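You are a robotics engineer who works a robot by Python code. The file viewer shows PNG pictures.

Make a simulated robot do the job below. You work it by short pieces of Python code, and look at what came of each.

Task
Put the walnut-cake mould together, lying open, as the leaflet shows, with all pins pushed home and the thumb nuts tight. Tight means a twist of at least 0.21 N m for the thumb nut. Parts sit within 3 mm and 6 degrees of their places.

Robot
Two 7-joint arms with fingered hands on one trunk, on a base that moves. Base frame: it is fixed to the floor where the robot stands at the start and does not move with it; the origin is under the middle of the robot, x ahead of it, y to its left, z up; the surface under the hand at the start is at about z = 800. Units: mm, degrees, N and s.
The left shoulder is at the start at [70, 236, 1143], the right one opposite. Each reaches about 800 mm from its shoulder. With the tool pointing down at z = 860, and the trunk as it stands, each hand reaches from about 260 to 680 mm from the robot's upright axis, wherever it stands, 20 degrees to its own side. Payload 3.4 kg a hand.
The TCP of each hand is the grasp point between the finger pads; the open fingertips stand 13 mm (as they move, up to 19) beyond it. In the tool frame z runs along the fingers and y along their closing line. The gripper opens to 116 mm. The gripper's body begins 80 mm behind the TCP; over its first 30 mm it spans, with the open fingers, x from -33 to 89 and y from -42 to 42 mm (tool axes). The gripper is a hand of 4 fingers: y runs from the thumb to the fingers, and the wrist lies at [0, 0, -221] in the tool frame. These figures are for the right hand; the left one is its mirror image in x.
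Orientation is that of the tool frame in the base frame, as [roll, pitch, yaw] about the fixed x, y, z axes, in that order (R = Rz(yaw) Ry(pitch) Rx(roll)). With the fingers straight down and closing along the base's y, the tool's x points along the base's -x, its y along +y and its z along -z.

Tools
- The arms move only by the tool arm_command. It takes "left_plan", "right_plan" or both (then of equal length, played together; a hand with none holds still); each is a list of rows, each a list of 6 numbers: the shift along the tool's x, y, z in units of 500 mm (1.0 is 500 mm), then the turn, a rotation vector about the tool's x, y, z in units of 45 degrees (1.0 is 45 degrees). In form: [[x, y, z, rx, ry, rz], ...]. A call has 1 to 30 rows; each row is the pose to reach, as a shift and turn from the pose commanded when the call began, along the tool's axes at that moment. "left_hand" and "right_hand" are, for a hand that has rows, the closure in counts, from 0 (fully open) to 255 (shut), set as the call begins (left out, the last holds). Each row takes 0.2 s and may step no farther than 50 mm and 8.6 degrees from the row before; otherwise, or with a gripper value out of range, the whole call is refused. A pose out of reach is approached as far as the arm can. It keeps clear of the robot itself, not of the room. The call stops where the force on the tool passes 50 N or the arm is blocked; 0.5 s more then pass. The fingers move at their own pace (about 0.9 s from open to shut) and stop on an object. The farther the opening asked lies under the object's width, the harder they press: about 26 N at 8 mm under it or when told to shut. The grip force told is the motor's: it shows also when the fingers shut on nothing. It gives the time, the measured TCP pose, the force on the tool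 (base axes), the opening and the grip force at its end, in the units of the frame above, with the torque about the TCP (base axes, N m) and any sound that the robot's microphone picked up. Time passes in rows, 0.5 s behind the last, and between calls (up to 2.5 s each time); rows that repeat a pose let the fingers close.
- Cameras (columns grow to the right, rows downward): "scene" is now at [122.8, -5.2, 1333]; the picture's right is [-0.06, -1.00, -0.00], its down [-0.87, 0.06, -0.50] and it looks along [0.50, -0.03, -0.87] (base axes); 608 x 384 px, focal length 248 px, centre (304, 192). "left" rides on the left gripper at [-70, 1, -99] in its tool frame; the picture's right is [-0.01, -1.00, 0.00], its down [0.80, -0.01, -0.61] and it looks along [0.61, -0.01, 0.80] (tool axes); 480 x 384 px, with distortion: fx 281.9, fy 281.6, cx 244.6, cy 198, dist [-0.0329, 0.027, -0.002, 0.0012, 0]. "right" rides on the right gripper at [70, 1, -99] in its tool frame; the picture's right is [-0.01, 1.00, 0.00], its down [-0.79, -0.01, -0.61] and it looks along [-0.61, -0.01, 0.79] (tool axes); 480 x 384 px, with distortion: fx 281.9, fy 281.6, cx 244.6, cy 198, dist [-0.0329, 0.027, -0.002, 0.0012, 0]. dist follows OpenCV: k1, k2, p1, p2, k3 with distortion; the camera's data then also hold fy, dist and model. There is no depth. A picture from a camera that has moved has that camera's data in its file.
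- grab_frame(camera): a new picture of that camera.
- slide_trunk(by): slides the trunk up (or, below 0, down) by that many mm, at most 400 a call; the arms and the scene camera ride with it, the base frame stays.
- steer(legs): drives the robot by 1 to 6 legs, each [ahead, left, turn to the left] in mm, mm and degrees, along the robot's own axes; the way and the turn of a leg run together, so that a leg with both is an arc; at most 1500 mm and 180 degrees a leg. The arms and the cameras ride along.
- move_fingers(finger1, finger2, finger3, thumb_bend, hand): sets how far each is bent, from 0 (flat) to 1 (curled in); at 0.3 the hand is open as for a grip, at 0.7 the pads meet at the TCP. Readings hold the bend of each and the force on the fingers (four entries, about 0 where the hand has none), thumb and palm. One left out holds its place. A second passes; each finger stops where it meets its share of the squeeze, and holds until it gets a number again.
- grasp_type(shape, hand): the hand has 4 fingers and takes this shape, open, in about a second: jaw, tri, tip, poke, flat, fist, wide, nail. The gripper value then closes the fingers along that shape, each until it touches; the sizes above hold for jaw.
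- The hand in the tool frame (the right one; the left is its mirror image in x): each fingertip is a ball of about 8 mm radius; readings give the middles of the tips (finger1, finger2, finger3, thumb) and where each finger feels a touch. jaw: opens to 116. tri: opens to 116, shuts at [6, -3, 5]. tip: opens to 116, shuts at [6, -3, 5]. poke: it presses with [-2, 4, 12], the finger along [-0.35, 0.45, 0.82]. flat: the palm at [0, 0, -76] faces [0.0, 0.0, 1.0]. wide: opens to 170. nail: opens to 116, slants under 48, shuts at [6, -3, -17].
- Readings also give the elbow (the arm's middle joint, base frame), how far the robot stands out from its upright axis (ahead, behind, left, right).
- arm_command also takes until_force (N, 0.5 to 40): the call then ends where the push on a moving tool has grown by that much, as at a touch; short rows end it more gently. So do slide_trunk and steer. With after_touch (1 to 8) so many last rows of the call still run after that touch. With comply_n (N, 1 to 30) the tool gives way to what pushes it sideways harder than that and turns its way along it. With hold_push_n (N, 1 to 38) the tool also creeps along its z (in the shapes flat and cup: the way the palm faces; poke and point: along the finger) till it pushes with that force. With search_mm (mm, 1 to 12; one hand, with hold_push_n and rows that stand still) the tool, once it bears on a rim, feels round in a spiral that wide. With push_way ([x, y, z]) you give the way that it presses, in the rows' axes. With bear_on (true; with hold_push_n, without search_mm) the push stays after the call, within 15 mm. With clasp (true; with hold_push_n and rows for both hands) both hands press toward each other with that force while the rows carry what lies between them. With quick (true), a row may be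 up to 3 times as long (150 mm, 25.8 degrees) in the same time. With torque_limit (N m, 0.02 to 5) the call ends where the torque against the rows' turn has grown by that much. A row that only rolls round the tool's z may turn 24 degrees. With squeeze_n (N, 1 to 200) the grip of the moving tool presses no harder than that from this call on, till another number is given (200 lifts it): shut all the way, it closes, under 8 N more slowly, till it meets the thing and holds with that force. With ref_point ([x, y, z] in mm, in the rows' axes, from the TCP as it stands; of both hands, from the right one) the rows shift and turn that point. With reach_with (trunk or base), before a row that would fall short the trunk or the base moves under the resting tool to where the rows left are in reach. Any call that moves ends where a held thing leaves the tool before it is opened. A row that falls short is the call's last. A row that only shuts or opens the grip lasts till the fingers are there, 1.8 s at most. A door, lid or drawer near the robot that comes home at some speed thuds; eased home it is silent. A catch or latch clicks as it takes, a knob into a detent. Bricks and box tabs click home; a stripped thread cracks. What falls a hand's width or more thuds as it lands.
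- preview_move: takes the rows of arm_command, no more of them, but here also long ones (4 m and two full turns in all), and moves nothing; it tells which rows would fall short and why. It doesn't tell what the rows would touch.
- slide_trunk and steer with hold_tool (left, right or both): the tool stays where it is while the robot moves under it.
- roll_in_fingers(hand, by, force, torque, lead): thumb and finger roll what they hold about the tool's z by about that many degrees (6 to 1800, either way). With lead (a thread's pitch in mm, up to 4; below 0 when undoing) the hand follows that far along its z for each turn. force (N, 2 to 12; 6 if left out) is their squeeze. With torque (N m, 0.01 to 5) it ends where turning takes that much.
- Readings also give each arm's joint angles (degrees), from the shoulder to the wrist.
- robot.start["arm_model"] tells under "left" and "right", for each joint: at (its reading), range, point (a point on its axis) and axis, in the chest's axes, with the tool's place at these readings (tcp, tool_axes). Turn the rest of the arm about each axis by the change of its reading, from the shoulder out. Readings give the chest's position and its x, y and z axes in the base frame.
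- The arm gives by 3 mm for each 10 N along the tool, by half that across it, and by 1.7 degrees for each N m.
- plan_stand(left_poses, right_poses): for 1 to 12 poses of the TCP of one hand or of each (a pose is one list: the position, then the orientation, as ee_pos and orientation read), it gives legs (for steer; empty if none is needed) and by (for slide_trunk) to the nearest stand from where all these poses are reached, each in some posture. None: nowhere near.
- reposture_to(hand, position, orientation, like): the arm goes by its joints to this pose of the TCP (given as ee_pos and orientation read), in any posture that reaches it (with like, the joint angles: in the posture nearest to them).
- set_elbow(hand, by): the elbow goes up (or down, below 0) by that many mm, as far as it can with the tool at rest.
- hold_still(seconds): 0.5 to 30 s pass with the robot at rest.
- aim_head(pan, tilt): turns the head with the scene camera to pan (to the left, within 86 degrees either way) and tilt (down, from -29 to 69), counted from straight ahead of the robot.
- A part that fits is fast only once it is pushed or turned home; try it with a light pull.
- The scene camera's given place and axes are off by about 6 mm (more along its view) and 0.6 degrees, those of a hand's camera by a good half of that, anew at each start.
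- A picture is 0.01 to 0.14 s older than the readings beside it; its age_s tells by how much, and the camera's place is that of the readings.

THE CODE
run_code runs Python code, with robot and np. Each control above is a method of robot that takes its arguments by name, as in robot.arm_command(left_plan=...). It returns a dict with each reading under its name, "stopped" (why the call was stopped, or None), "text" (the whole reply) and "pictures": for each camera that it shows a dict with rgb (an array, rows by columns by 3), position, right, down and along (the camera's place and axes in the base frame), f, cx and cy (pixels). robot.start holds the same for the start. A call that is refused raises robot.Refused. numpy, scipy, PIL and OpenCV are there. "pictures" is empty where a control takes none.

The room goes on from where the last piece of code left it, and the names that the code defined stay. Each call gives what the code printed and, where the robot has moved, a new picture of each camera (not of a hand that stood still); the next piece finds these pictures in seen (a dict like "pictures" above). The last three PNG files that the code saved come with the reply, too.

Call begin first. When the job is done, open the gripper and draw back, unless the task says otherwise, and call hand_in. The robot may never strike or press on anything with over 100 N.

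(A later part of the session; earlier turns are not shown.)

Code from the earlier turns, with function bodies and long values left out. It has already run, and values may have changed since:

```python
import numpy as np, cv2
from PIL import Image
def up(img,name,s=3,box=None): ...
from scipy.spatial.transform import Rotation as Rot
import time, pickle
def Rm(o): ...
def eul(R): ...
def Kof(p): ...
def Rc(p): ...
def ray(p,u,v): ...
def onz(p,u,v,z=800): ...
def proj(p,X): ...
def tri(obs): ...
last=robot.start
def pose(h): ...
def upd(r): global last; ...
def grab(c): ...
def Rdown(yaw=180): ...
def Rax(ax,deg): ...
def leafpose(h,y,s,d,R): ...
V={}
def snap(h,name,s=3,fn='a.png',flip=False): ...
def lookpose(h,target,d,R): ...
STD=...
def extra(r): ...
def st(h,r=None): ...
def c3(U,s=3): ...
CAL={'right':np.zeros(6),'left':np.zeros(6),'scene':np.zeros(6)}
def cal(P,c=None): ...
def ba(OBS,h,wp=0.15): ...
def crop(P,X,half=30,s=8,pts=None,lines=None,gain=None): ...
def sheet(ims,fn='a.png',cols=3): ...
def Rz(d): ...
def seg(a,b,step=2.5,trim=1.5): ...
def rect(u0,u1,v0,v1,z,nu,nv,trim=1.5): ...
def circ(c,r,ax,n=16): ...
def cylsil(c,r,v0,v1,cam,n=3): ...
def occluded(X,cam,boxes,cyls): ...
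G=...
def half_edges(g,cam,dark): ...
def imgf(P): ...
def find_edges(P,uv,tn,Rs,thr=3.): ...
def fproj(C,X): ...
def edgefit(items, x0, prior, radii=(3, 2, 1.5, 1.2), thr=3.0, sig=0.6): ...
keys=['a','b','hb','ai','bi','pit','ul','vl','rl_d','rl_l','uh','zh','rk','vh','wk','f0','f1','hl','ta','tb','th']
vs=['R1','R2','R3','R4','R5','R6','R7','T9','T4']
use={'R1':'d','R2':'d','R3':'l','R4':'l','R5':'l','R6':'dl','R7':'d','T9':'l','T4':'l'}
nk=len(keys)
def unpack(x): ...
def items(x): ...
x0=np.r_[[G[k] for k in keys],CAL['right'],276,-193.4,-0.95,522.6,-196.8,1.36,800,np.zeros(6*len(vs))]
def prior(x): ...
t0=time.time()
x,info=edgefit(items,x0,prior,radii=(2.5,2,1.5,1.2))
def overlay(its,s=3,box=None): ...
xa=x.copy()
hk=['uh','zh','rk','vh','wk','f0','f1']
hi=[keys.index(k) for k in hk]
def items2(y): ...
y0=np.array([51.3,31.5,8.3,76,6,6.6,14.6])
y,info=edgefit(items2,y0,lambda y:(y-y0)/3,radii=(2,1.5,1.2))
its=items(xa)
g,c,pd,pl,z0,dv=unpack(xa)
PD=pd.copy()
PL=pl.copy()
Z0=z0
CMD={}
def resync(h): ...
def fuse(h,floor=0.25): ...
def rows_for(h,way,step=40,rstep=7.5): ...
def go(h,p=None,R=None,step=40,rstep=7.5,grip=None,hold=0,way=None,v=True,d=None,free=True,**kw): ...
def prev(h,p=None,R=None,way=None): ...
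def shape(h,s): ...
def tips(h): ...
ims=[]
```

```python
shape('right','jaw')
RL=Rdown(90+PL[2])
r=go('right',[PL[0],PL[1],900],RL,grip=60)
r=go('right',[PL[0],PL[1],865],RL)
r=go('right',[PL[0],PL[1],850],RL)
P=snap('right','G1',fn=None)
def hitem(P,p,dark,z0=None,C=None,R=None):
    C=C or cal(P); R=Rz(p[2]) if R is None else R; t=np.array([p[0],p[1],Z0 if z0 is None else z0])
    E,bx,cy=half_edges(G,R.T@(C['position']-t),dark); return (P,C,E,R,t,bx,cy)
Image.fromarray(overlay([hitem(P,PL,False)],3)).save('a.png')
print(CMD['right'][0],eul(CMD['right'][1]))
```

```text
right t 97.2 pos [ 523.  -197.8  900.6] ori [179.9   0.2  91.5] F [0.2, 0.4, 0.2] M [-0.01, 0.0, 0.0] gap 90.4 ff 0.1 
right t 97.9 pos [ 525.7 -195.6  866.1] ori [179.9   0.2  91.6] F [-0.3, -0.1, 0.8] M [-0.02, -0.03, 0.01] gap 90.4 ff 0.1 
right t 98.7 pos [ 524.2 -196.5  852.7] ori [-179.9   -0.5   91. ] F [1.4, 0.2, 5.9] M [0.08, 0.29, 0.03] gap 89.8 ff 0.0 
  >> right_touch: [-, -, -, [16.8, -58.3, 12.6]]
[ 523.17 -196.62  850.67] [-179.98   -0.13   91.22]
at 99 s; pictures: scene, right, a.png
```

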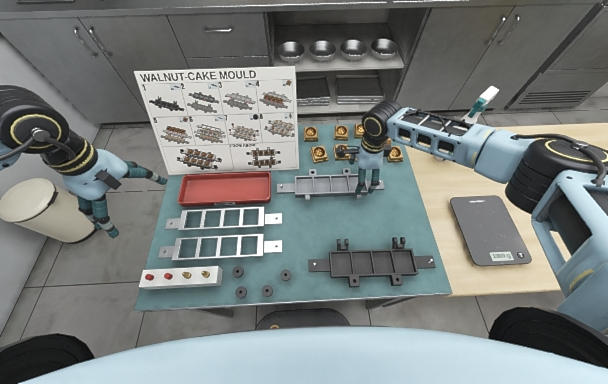

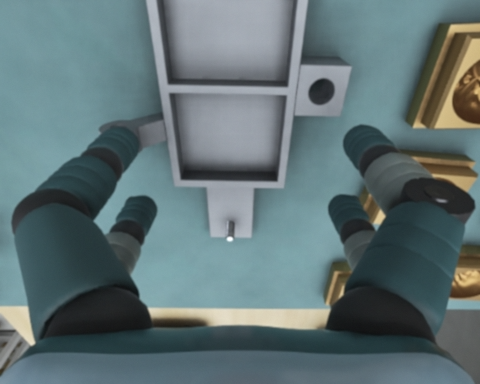

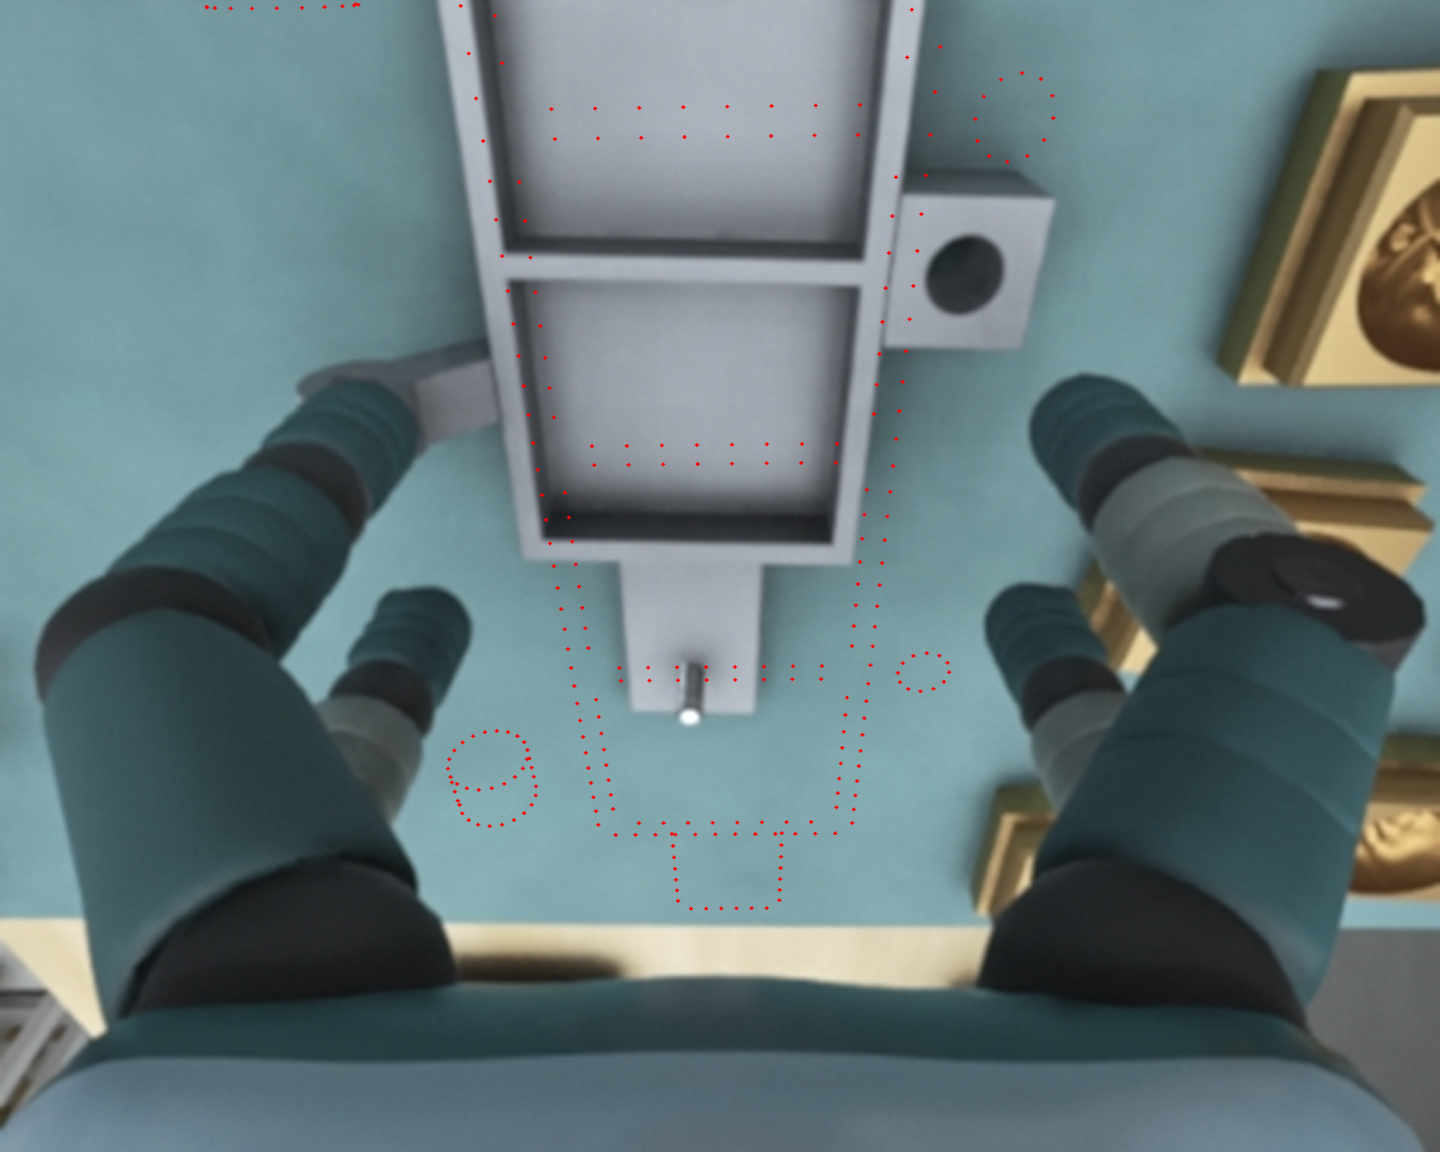

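```python
r=go('right',d=[0,0,80],step=20)
r=go('right',[520,-40,940],Rdown(90))
P=snap('right','G2',fn='a.png')
S=grab('scene'); up(S['rgb'],'b.png',3,(120,100,480,320))
```

```text
right t 100.1 pos [ 521.1 -196.8  931.5] ori [179.8  -0.4  91.1] F [-0.9, -0.3, -0.4] M [0.01, -0.01, 0.02] gap 89.0 ff 0.1 
right t 101.5 pos [519.  -40.9 940.9] ori [179.6  -0.1  89.9] F [0.1, 0.0, 0.4] M [0.0, 0.03, -0.01] gap 89.0 ff 0.0
at 102 s; pictures: scene, right, a.png, b.png
```

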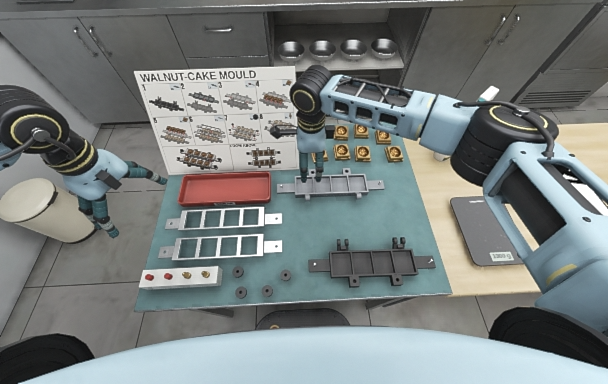

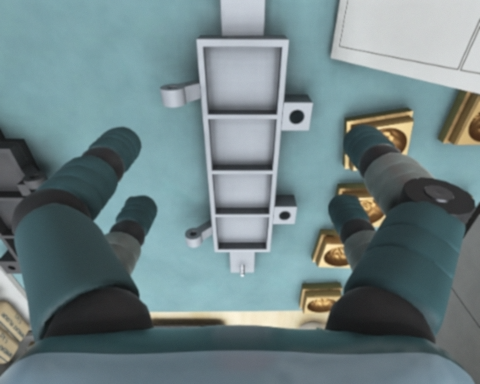

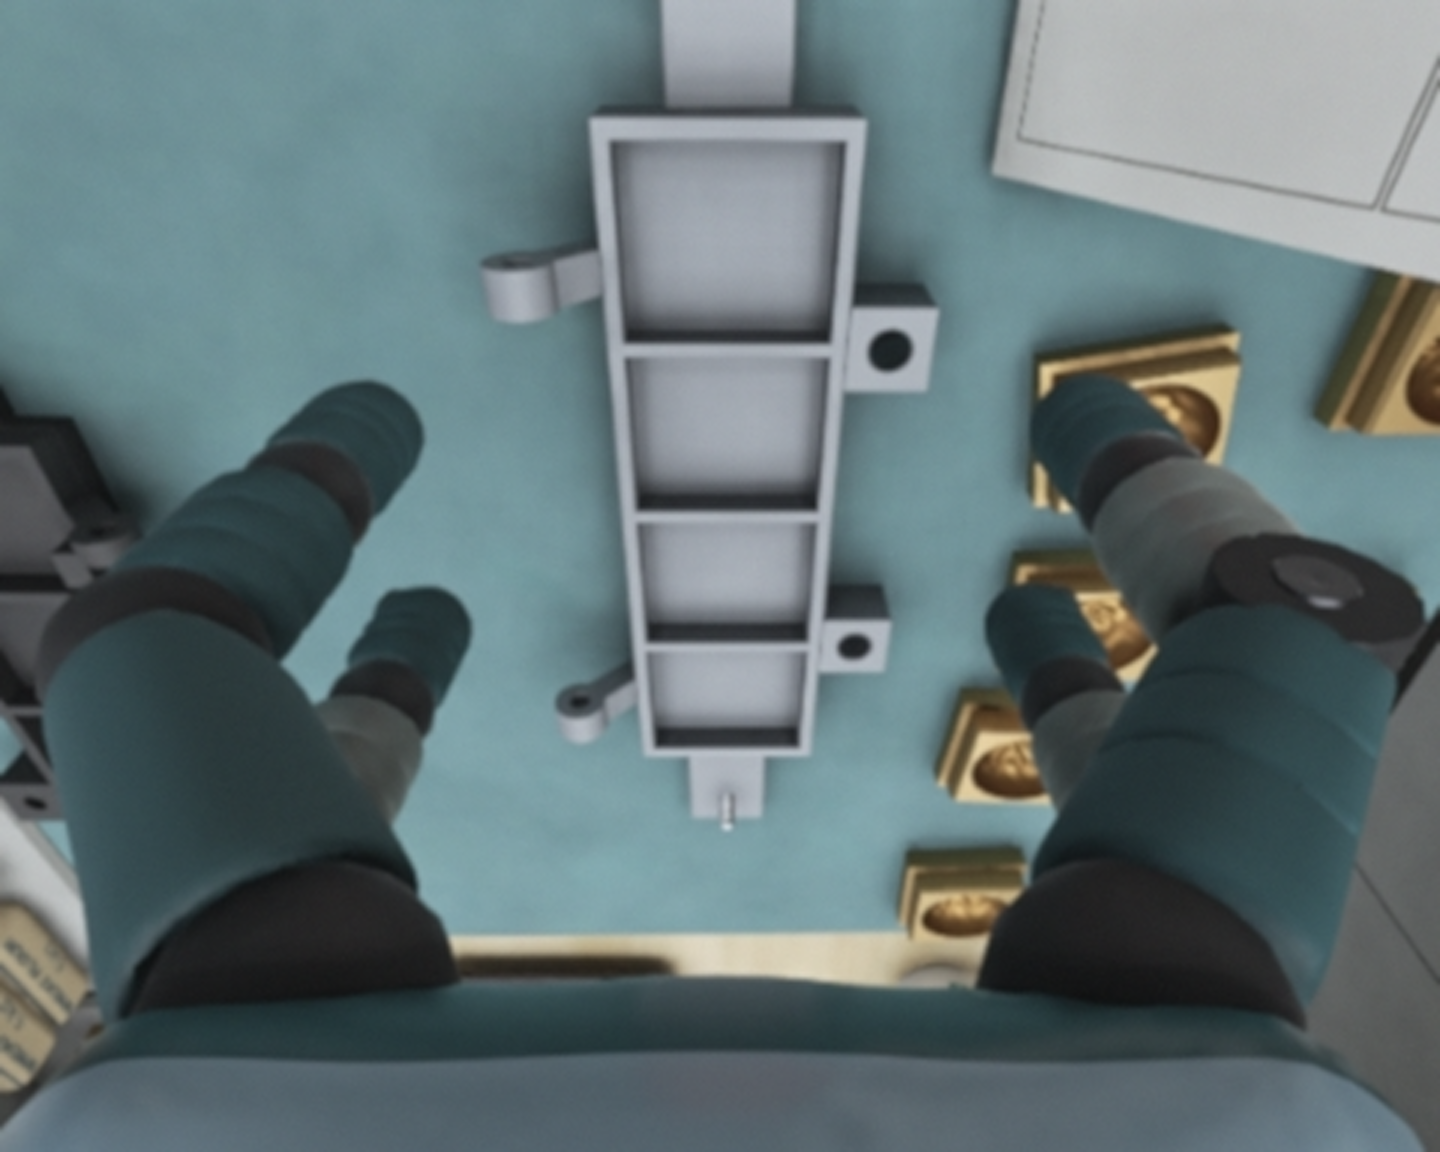

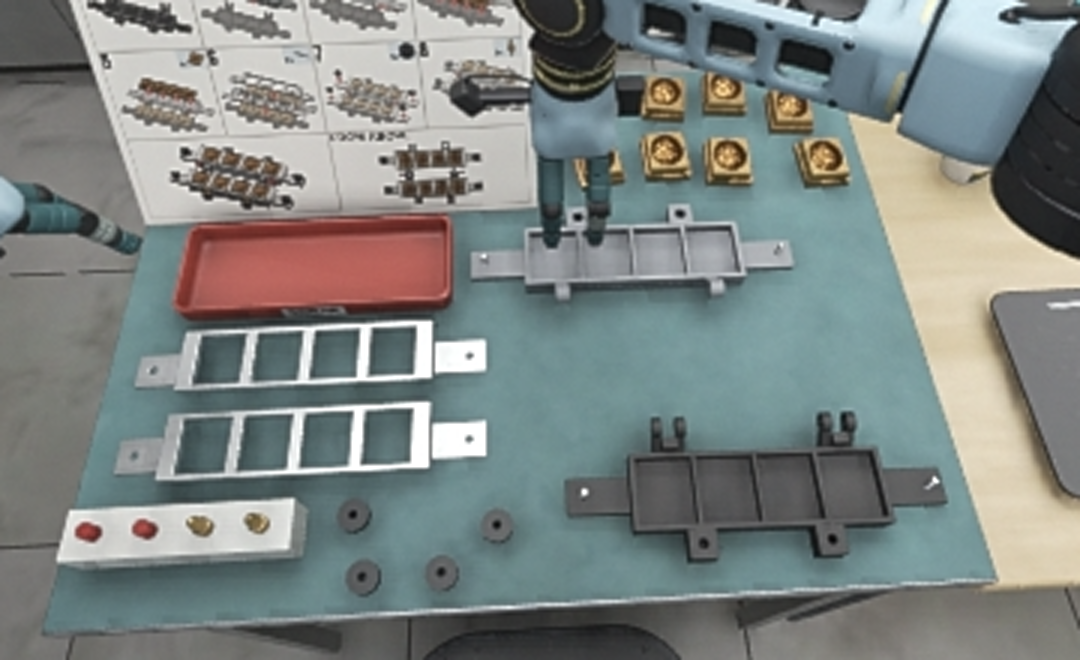

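```python
def fit_half(P,guess,dark,radii=(4,2.5,1.5,1.2),z0=None):
    C=cal(P); x0=np.r_[guess[:3],Z0 if z0 is None else z0]
    x,info=edgefit(lambda x:[hitem(P,x,dark,x[3],C)],x0,lambda x:(x-x0)/[10,10,3,1.0],radii=radii)
    print('fit',x,info['n'],round(info['mad'],2)); return x
a=onz(cal(P),*c3((890,350)),820); b=onz(cal(P),*c3((854,646)),820); print(a,b)
yaw=np.degrees(np.arctan2(-(a-b)[0],(a-b)[1])); c0=(a+b)/2-Rz(yaw)@[45,0,0]
PL=fit_half(P,[c0[0],c0[1],yaw],False)[:3]
RL=Rdown(90+PL[2])
r=go('right',[PL[0],PL[1],900],RL)
r=go('right',[PL[0],PL[1],868],RL)
P=snap('right','G3',fn=None)
print(fit_half(P,PL,False))
Image.fromarray(overlay([hitem(P,PL,False)],3)).save('a.png')
```

```text
[563.14 -56.26 820.  ] [ 562.04 -163.53  820.  ]
fit [ 517.79 -110.18   -0.56  798.98] [338] 0.14
right t 102.7 pos [ 517.5 -111.8  898. ] ori [179.8  -0.2  89.5] F [-0.1, -0.7, 0.0] M [0.01, -0.02, 0.01] gap 89.0 ff 0.2 
right t 103.3 pos [ 517.8 -111.3  866.5] ori [179.9   0.1  89.6] F [0.0, 0.3, 0.6] M [-0.02, -0.02, 0.02] gap 89.0 ff 0.1 
fit [ 517.91 -110.14   -0.59  798.39] [245] 0.13
[ 517.91 -110.14   -0.59  798.39]
at 103 s; pictures: scene, right, a.png
```

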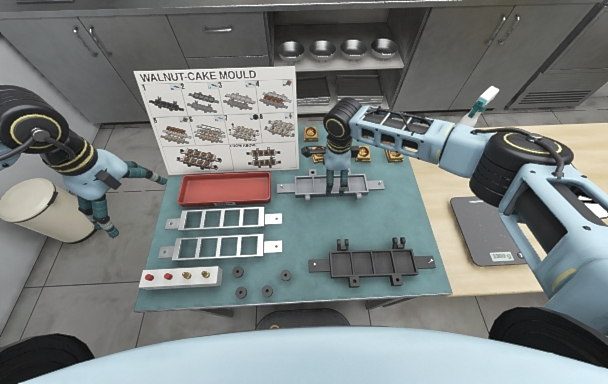

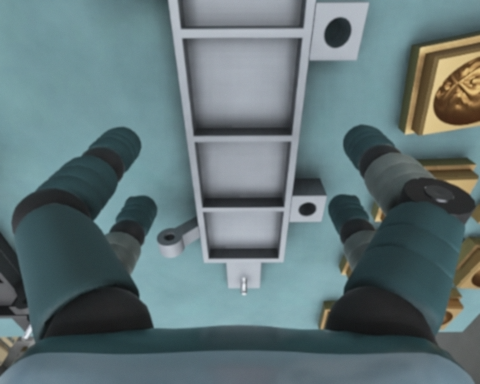

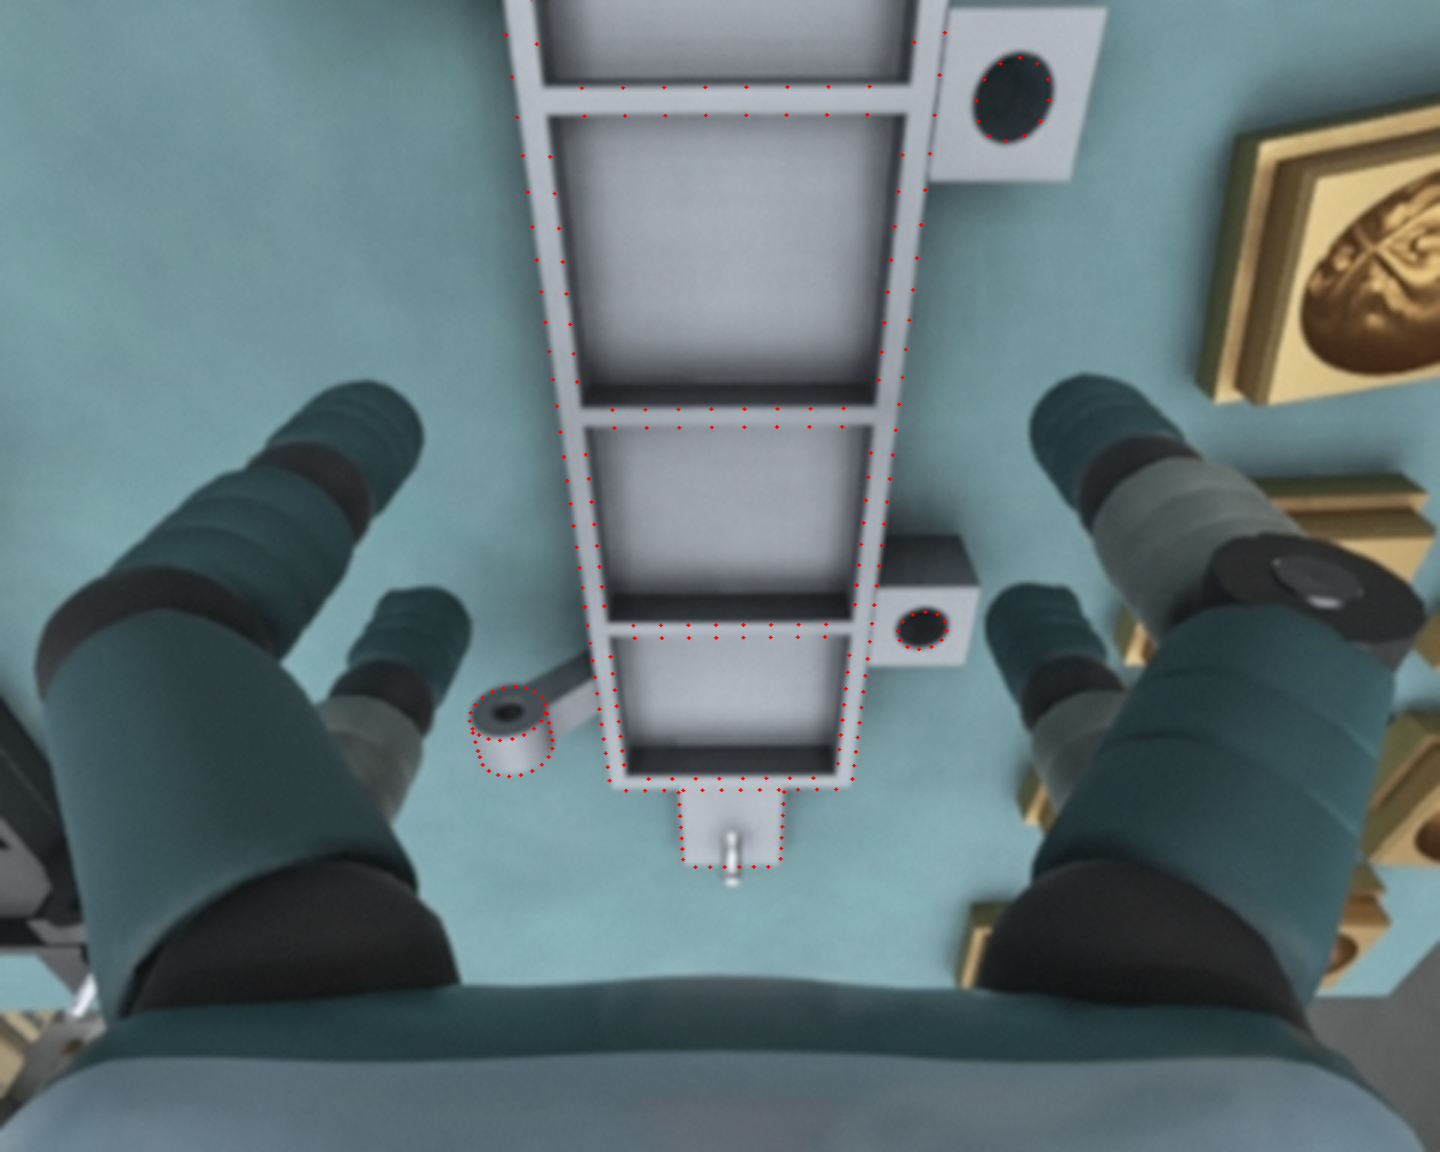

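```python
r=go('right',[PL[0],PL[1],825],RL,step=10,until_force=4)
r=go('right',[PL[0],PL[1],808],RL,step=1.5,until_force=3)
print(tips('right'))
```

```text
right t 105.5 pos [ 518.3 -109.3  825.4] ori [179.8   0.1  89.5] F [-0.6, 0.2, 1.2] M [0.02, 0.02, 0.03] gap 89.0 ff 0.1 
right t 108.3 pos [ 519.3 -108.6  812.4] ori [179.8   0.1  89.6] F [0.9, -0.6, 0.5] M [0.01, 0.03, 0.01] gap 90.0 ff 0.1 STOP stopped in row 12 (right hand): the force on the tool changed by as much as was asked; the commanded pose now lies on the row's line, as far along as the tool got
  >> stopped in row 12 (right hand): the force on the tool changed by as much as was asked; the commanded pose now lies on the row's line, as far along as the tool got
[[ 19.6  53.6   5. ]
 [-19.3  52.2   4.8]
 [-19.1 -51.8   5.8]
 [ 19.3 -53.6   4. ]]
at 108 s; pictures: scene, right
```

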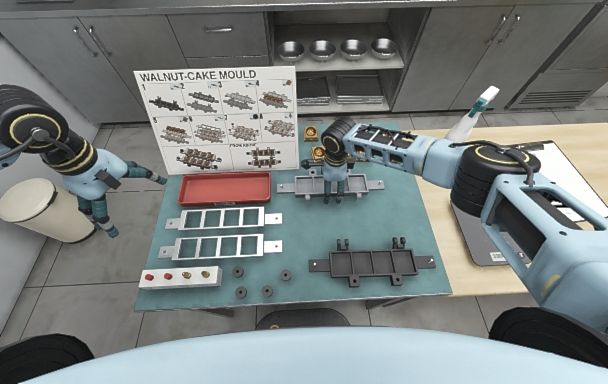

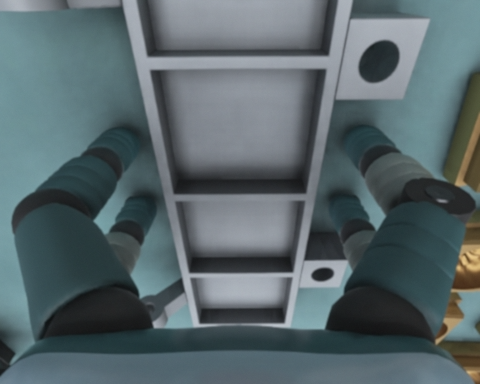

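```python
def go(h,p=None,R=None,step=40,rstep=7.5,grip=None,hold=0,way=None,v=True,d=None,free=True,**kw):
    if d is not None: p=CMD[h][0]+np.array(d,float)
    p0,R0=CMD[h][0].copy(),CMD[h][1].copy()
    rows,pp,RR=rows_for(h,way or [(p,R)],step,rstep)
    rows+= [rows[-1]]*hold
    if len(rows)>30: raise Exception('too many rows %d'%len(rows))
    a={h+'_plan':rows}
    if grip is not None: a[h+'_hand']=int(grip)
    r=upd(robot.arm_command(**a,**kw))
    short=any('out of reach' in k for k in r)
    if r.get('stopped') and "on the row's line" in r['stopped'] and way is None and np.linalg.norm(pp-p0)>0.5 and not short:
        u=(pp-p0); s=np.clip((pose(h)[0]-p0)@u/(u@u),-.2,1)
        CMD[h][0]=p0+s*u; CMD[h][1]=R0@Rot.from_rotvec(max(s,0)*Rot.from_matrix(R0.T@RR).as_rotvec()).as_matrix(); CMD[h][2]=min(CMD[h][2],2)
    elif r.get('stopped') or short or 'hold_push_n' in kw or 'comply_n' in kw: resync(h)
    else:
        CMD[h][0]=pp; CMD[h][1]=RR
        if free and np.linalg.norm(pp-p0)>1.5: fuse(h)
    if v or short or r.get('stopped'): st(h,r)
    return r
def st(h,r=None):
    r=r or last
    print(h[0],'t',r['t'],'pos',np.array(r[h+'_ee_pos']),'ori',np.array(r[h+'_orientation']),'F',r[h+'_wrist_force'],'M',r[h+'_moment'],'gap',r[h+'_finger_gap'],'ff',r[h+'_finger_force'])
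    extra(r)
def extra(r):
    for l in r['text'].split('\n'):
        k=l.split(':')[0]
        if k not in STD: print('  >>',l.replace("the force on the tool changed by as much as was asked; the commanded pose now lies on the row's line, as far along as the tool got",'force reached'))
CMD['right']=[np.array([PL[0],PL[1],812.4]),RL,3]
r=go('right',[PL[0],PL[1],815.5],RL)
r=go('right',grip=255,hold=3,squeeze_n=200)
print(tips('right'),r['right_finger forces'])
r=go('right',d=[0,0,20],step=5,hold=3)
print(tips('right'),r['right_finger forces'])
P=snap('right','G4',fn='a.png')
```

```text
r t 108.9 pos [ 517.8 -109.6  814.8] ori [179.8   0.1  89.5] F [-0.1, 0.8, -0.4] M [-0.02, 0.0, -0.03] gap 90.1 ff 0.0
r t 110.8 pos [ 517.3 -109.3  814.5] ori [179.8   0.1  89.6] F [-3.8, -0.1, -0.1] M [-0.01, -0.08, 0.03] gap 58.4 ff 25.8
  >> left_mean force: [-0.01, -0.16, -0.03]
  >> right_mean force: [-0.9, 0.2, 0.11]
  >> right_touch: [[19.0, 34.2, 4.4], [-18.7, 33.4, 5.2], [-18.8, -31.7, 5.5], [18.8, -32.2, 4.2]]
[[ 18.6  38.6   4.7]
 [-19.2  39.2   5.4]
 [-18.9 -37.5   4.2]
 [ 18.7 -36.9   3.8]] [23.1, 22.8, 23.4, 0.1, 25.8, 0.0]
r t 112.3 pos [ 517.2 -109.8  835.2] ori [179.9   0.1  89.6] F [-0.1, 0.6, -6.4] M [-0.03, 0.02, 0.01] gap 58.3 ff 26.4
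  >> left_mean force: [-0.01, -0.13, -0.19]
  >> right_mean force: [-0.22, 0.15, -6.17]
  >> right_touch: [[18.4, 34.1, 5.0], [-19.7, 33.9, 4.5], [-18.8, -32.1, 4.5], [19.1, -32.1, 3.6]]
[[ 18.6  38.6   4.7]
 [-19.2  39.2   5.4]
 [-18.9 -37.5   4.2]
 [ 19.5 -36.1   3.7]] [24.6, 23.6, 22.7, 0.0, 25.4, 0.1]
at 112 s; pictures: scene, right, a.png
```

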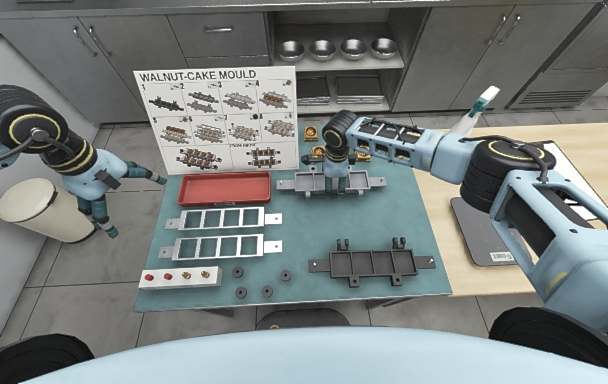

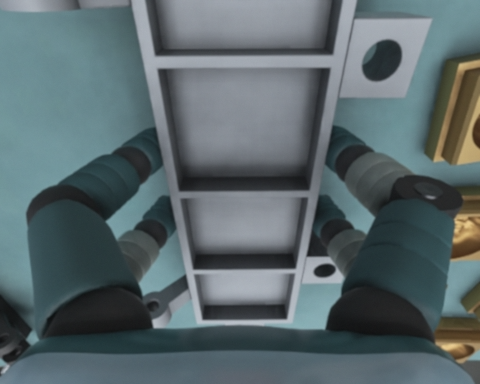

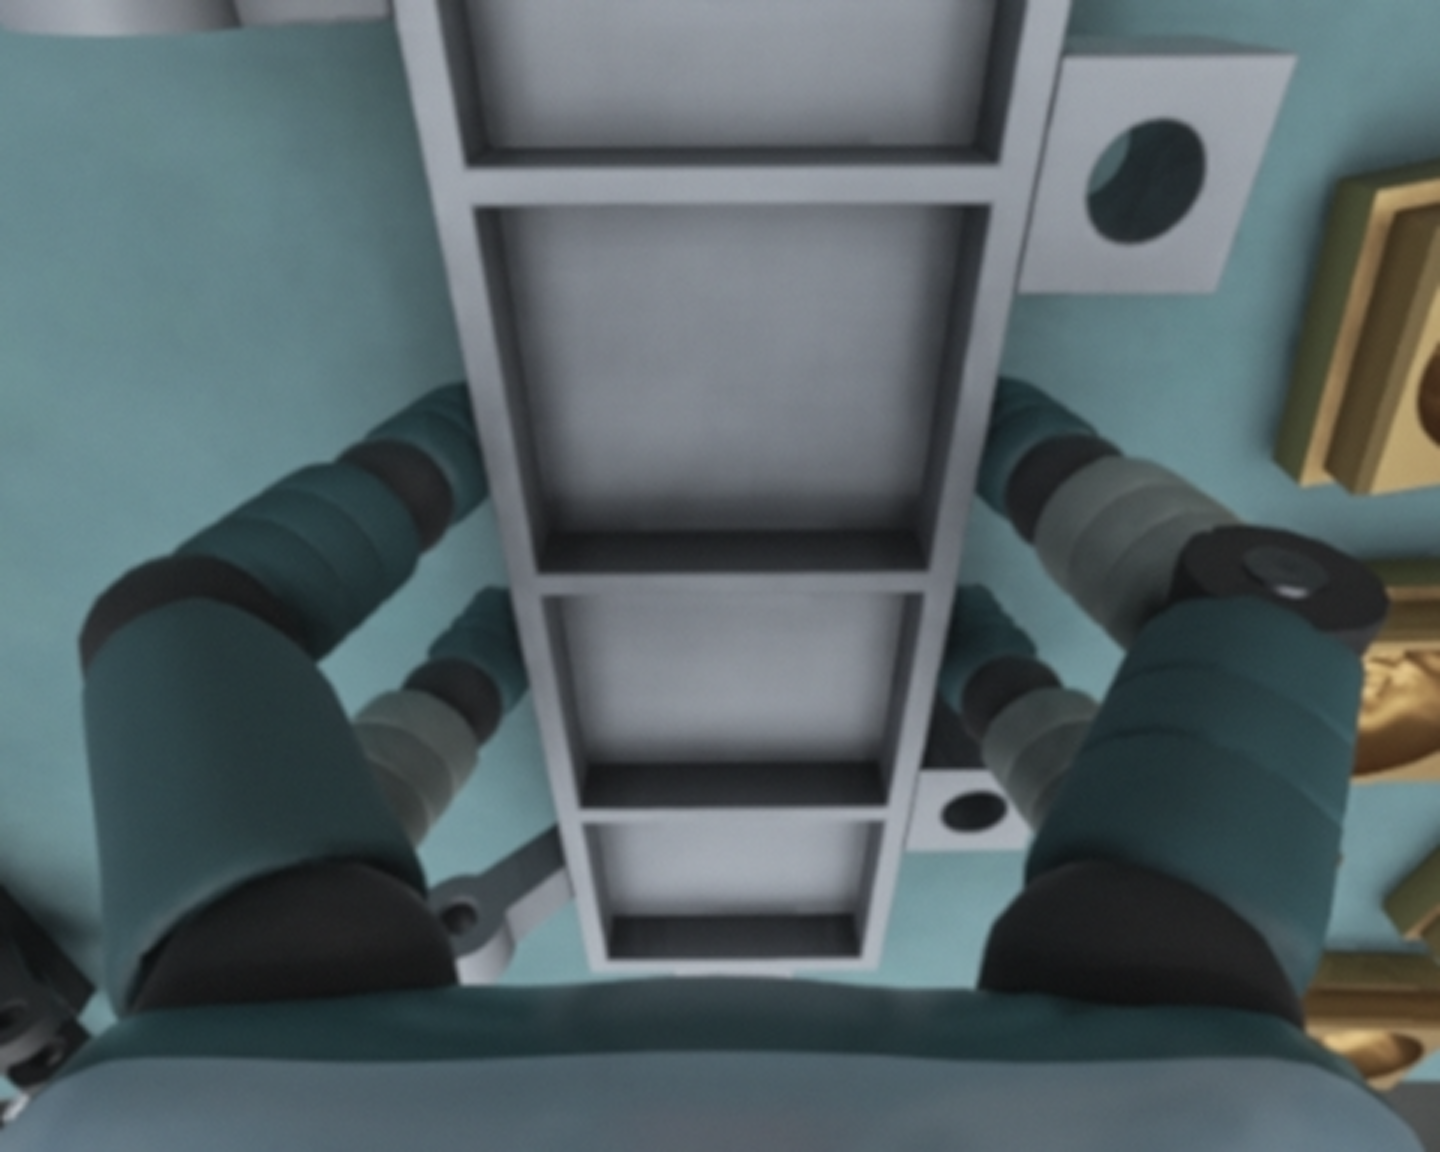

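```python
def pose6(x): return Rz(x[2])@Rot.from_rotvec(np.radians([x[4],x[5],0])).as_matrix(), np.array([x[0],x[1],x[3]])
def fit_half6(P,guess,dark,radii=(4,2.5,1.5,1.2),sd=(10,10,3,3,3,3)):
    C=cal(P); x0=np.array(guess,float)
    def it(x):
        R,t=pose6(x); return [hitem(P,x,dark,x[3],C,R)]
    x,info=edgefit(it,x0,lambda x:(x-x0)/np.array(sd),radii=radii)
    print('fit6',x,info['n'],round(info['mad'],2)); return x,it(x)[0]
mk=np.zeros((384,480),np.uint8); mk[322:]=1
cv2.fillPoly(mk,[(np.array([(470,370),(510,560),(530,700),(420,850),(480,990),(0,990),(60,580)])/3).astype(np.int32),(np.array([(995,370),(940,680),(1030,850),(970,990),(1440,990),(1400,560)])/3).astype(np.int32)],1)
MKH=mk; P['mask']=mk
x,it=fit_half6(P,[PL[0],PL[1],PL[2],820,0,0],False); print(P['tcp'],CMD['right'][0],eul(CMD['right'][1]))
RD=Rz(PD[2]); uD=RD[:,0]; vD=RD[:,1]
cD=np.array([PD[0],PD[1],0])
RT=Rdown(90+PD[2])
r=go('right',cD+uD*135+[0,0,840],RT,step=20)
r=go('right',cD+uD*128+[0,0,822],RT,step=8)
P=snap('right','G5',fn=None); P['mask']=mk
c=cD+uD*128
xl,il=fit_half6(P,[c[0],c[1],PD[2],806,0,0],False)
xd,idk=fit_half6(P,[PD[0],PD[1],PD[2],Z0,0,0],True,sd=(5,5,1,1,.2,.2))
Image.fromarray(overlay([il,idk],3)).save('a.png')
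print(idk[3].T@(il[4]-idk[4]),eul(idk[3].T@il[3]))
```

```text
fit6 [ 517.26 -110.91   -0.64  820.19    0.39    0.24] [180] 0.2
[ 517.2 -109.8  835.2] [ 517.65 -109.98  835.29] [179.94   0.04  89.49]
r t 114.3 pos [ 410.1 -196.3  839.3] ori [-179.7   -0.1   88.7] F [0.9, 0.1, -5.8] M [-0.01, 0.01, 0.03] gap 57.9 ff 26.0
  >> right_touch: [[19.1, 34.8, 5.2], [-18.7, 33.9, 4.9], [-18.8, -31.8, 4.8], [18.5, -32.0, 3.4]]
r t 115.3 pos [ 403.8 -196.2  822.4] ori [-179.7   -0.1   88.7] F [-0.5, -0.4, -5.9] M [0.04, 0.01, -0.03] gap 57.9 ff 25.7
  >> right_touch: [[19.3, 34.4, 5.3], [-18.6, 33.2, 4.9], [-18.6, -31.4, 4.4], [18.2, -31.9, 4.4]]
fit6 [ 405.47 -196.33   -1.48  806.17    0.26    0.85] [181] 0.17
fit6 [ 276.38 -193.62   -1.28  799.4     0.      0.  ] [18] 0.09
[129.12   0.19   6.78] [ 0.26  0.84 -0.19]
at 115 s; pictures: scene, right, a.png
```

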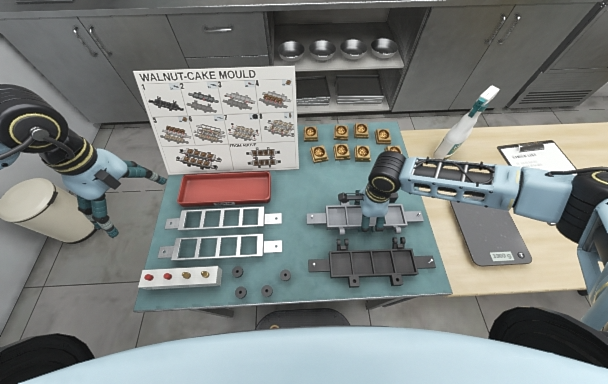

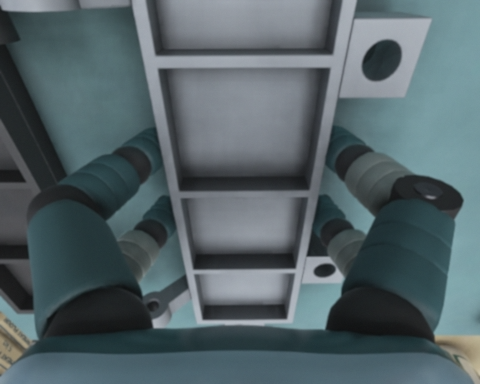

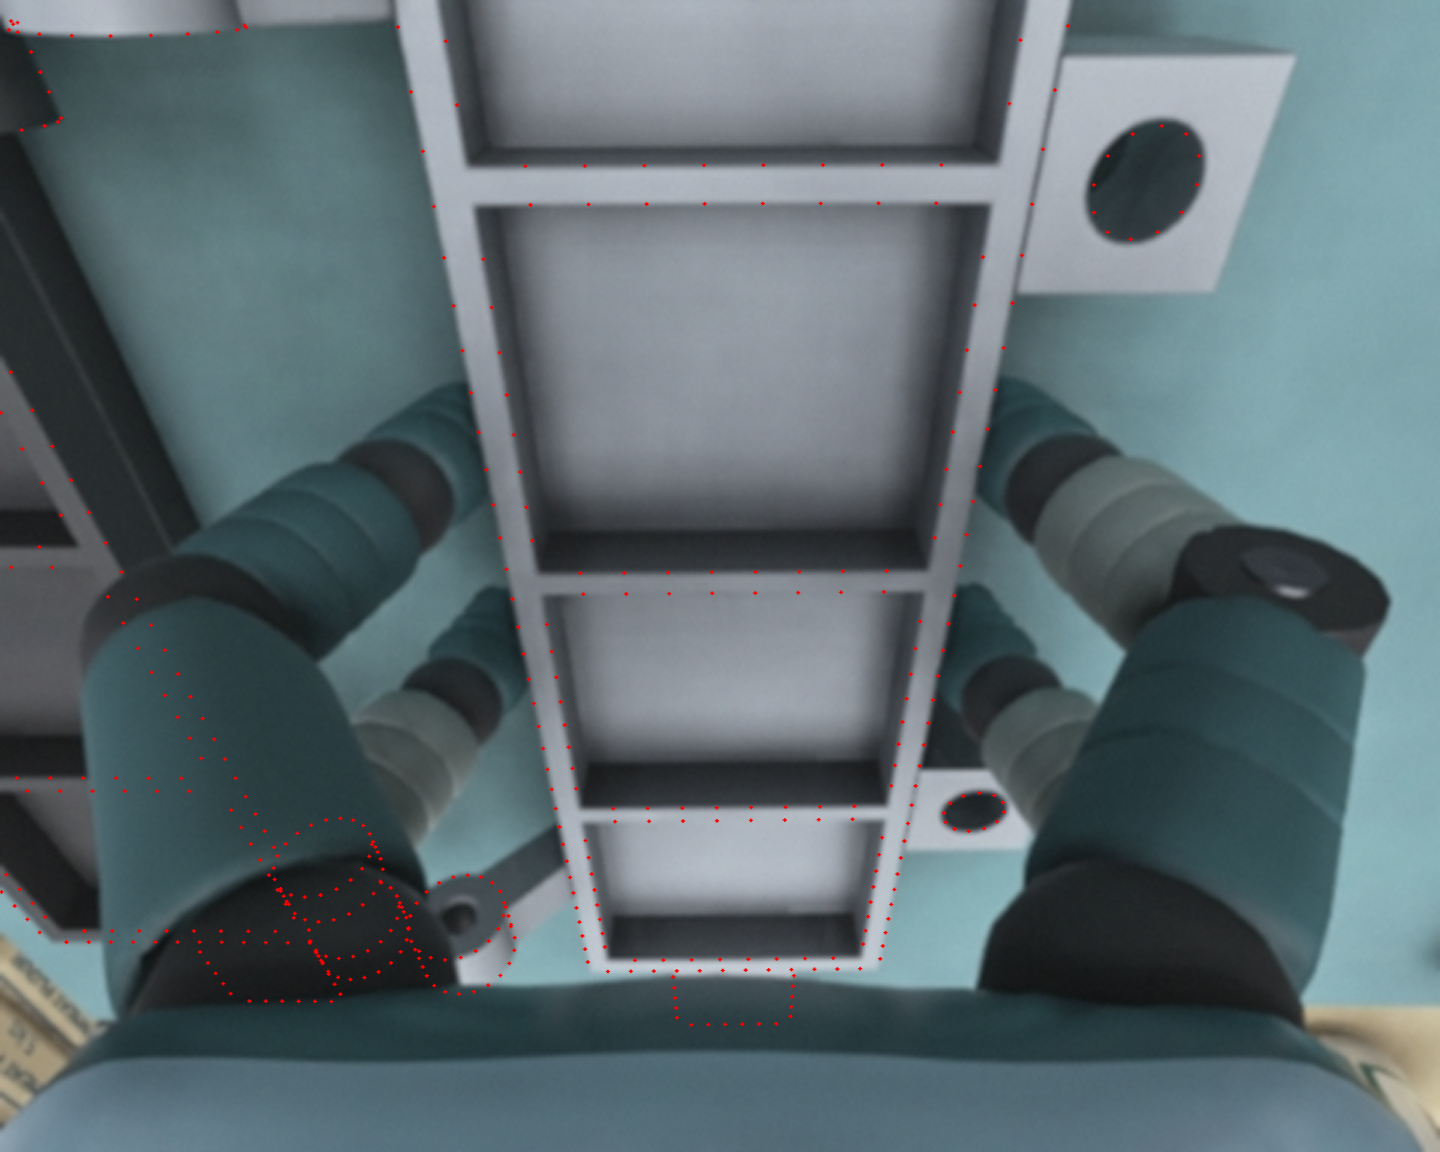

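```python
def rel_halves(name,guess_u,guess_z):
    P=snap('right',name,fn=None); P['mask']=MKH
    R=Rm(P['ori']); 
    c=cD+uD*guess_u
    xl,il=fit_half6(P,[c[0],c[1],PD[2],guess_z,0,0],False)
    xd,idk=fit_half6(P,[PD[0],PD[1],PD[2],Z0,0,0],True,sd=(5,5,1,1,.2,.2))
    Image.fromarray(overlay([il,idk],3)).save('a.png')
    print('rel',idk[3].T@(il[4]-idk[4]),eul(idk[3].T@il[3])); return il,idk
Rn=Rot.from_rotvec(np.radians([-0.2,-0.6,0.2])).as_matrix()@CMD['right'][1]
r=go('right',CMD['right'][0]-uD*9-vD*0.2+[0,0,-5],Rn,step=3,until_force=2.5)
il,idk=rel_halves('G6',120,801.5)
```

```text
r t 116.7 pos [ 395.7 -195.5  818. ] ori [179.4   0.1  89.2] F [0.2, -0.4, -6.8] M [-0.02, 0.07, -0.02] gap 57.9 ff 26.3
  >> right_touch: [[18.4, 34.2, 5.8], [-18.6, 33.9, 4.4], [-18.5, -31.4, 4.8], [19.6, -31.7, 2.7]]
fit6 [ 396.64 -196.9    -1.04  801.4     0.29    0.06] [182] 0.17
fit6 [ 275.9  -193.66   -1.3   799.78    0.03    0.  ] [20] 0.1
rel [120.78  -0.5    1.62] [0.26 0.06 0.26]
at 117 s; pictures: scene, right, a.png
```

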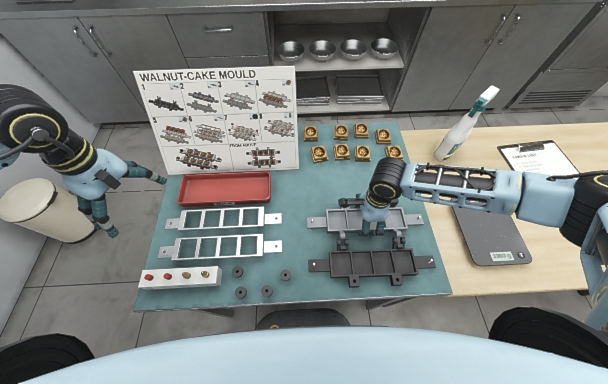

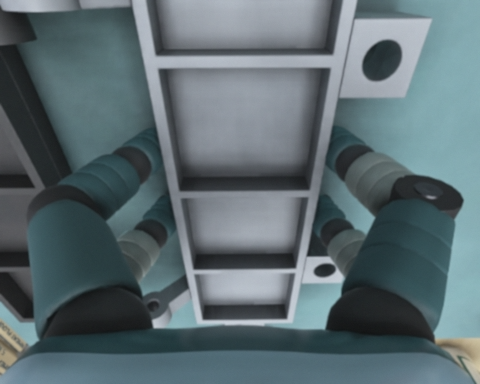

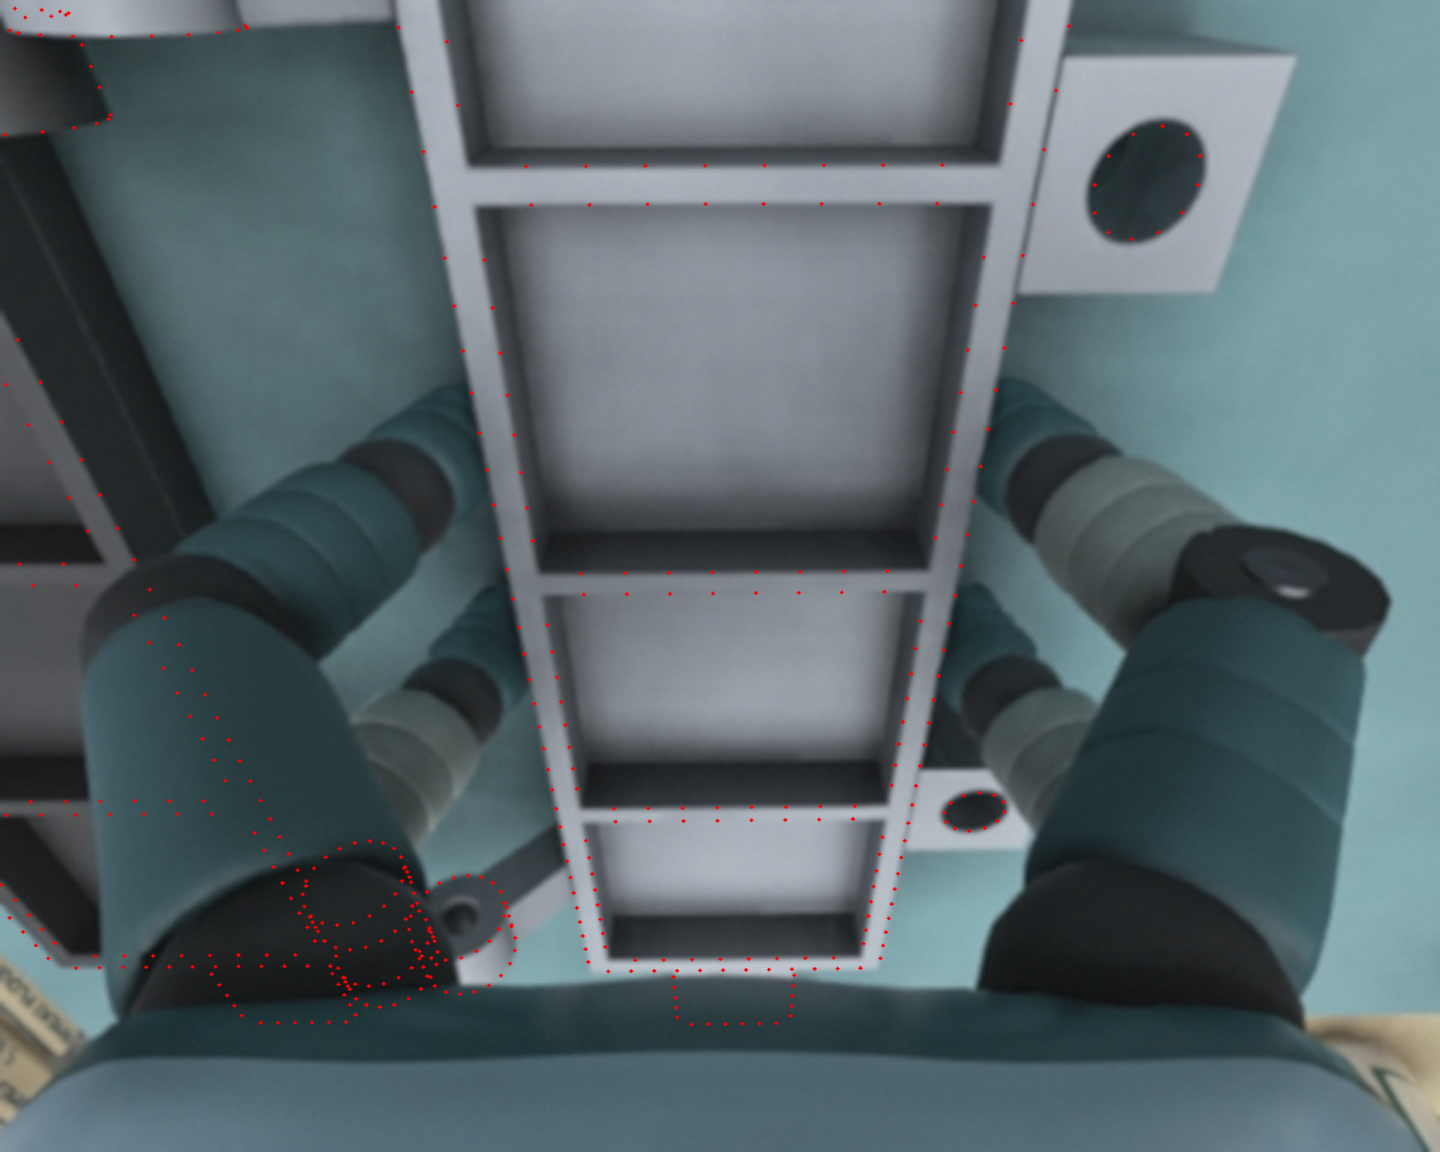

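```python
r=go('right',d=vD*0.4)
r=go('right',d=-uD*15,step=1.5,until_force=2)
il,idk=rel_halves('G7',(CMD['right'][0]-cD)@uD+1,801.5)
```

```text
r t 117.1 pos [ 395.6 -195.5  818. ] ori [179.5   0.   89.2] F [1.6, 0.0, -6.7] M [0.0, 0.06, 0.02] gap 57.8 ff 25.6
  >> right_touch: [[19.0, 33.9, 4.5], [-19.6, 33.8, 4.3], [-19.4, -32.4, 5.1], [19.2, -31.5, 3.5]]
r t 118.1 pos [ 395.4 -194.9  818.3] ori [179.4   0.   89.2] F [-0.1, -0.6, -6.9] M [0.01, 0.0, -0.02] gap 58.1 ff 25.5
  >> right_touch: [[19.1, 33.9, 5.3], [-18.9, 33.9, 5.1], [-19.5, -32.6, 5.1], [17.2, -31.6, 4.7]]
  >> stopped in row 2 (right hand): force reached
fit6 [ 396.83 -195.44   -1.07  801.56    0.36    0.  ] [180] 0.17
fit6 [ 277.05 -194.35   -1.12  799.42   -0.      0.01] [16] 0.11
rel [119.78   1.25   2.15] [ 0.37 -0.01  0.05]
at 118 s; pictures: scene, a.png
```

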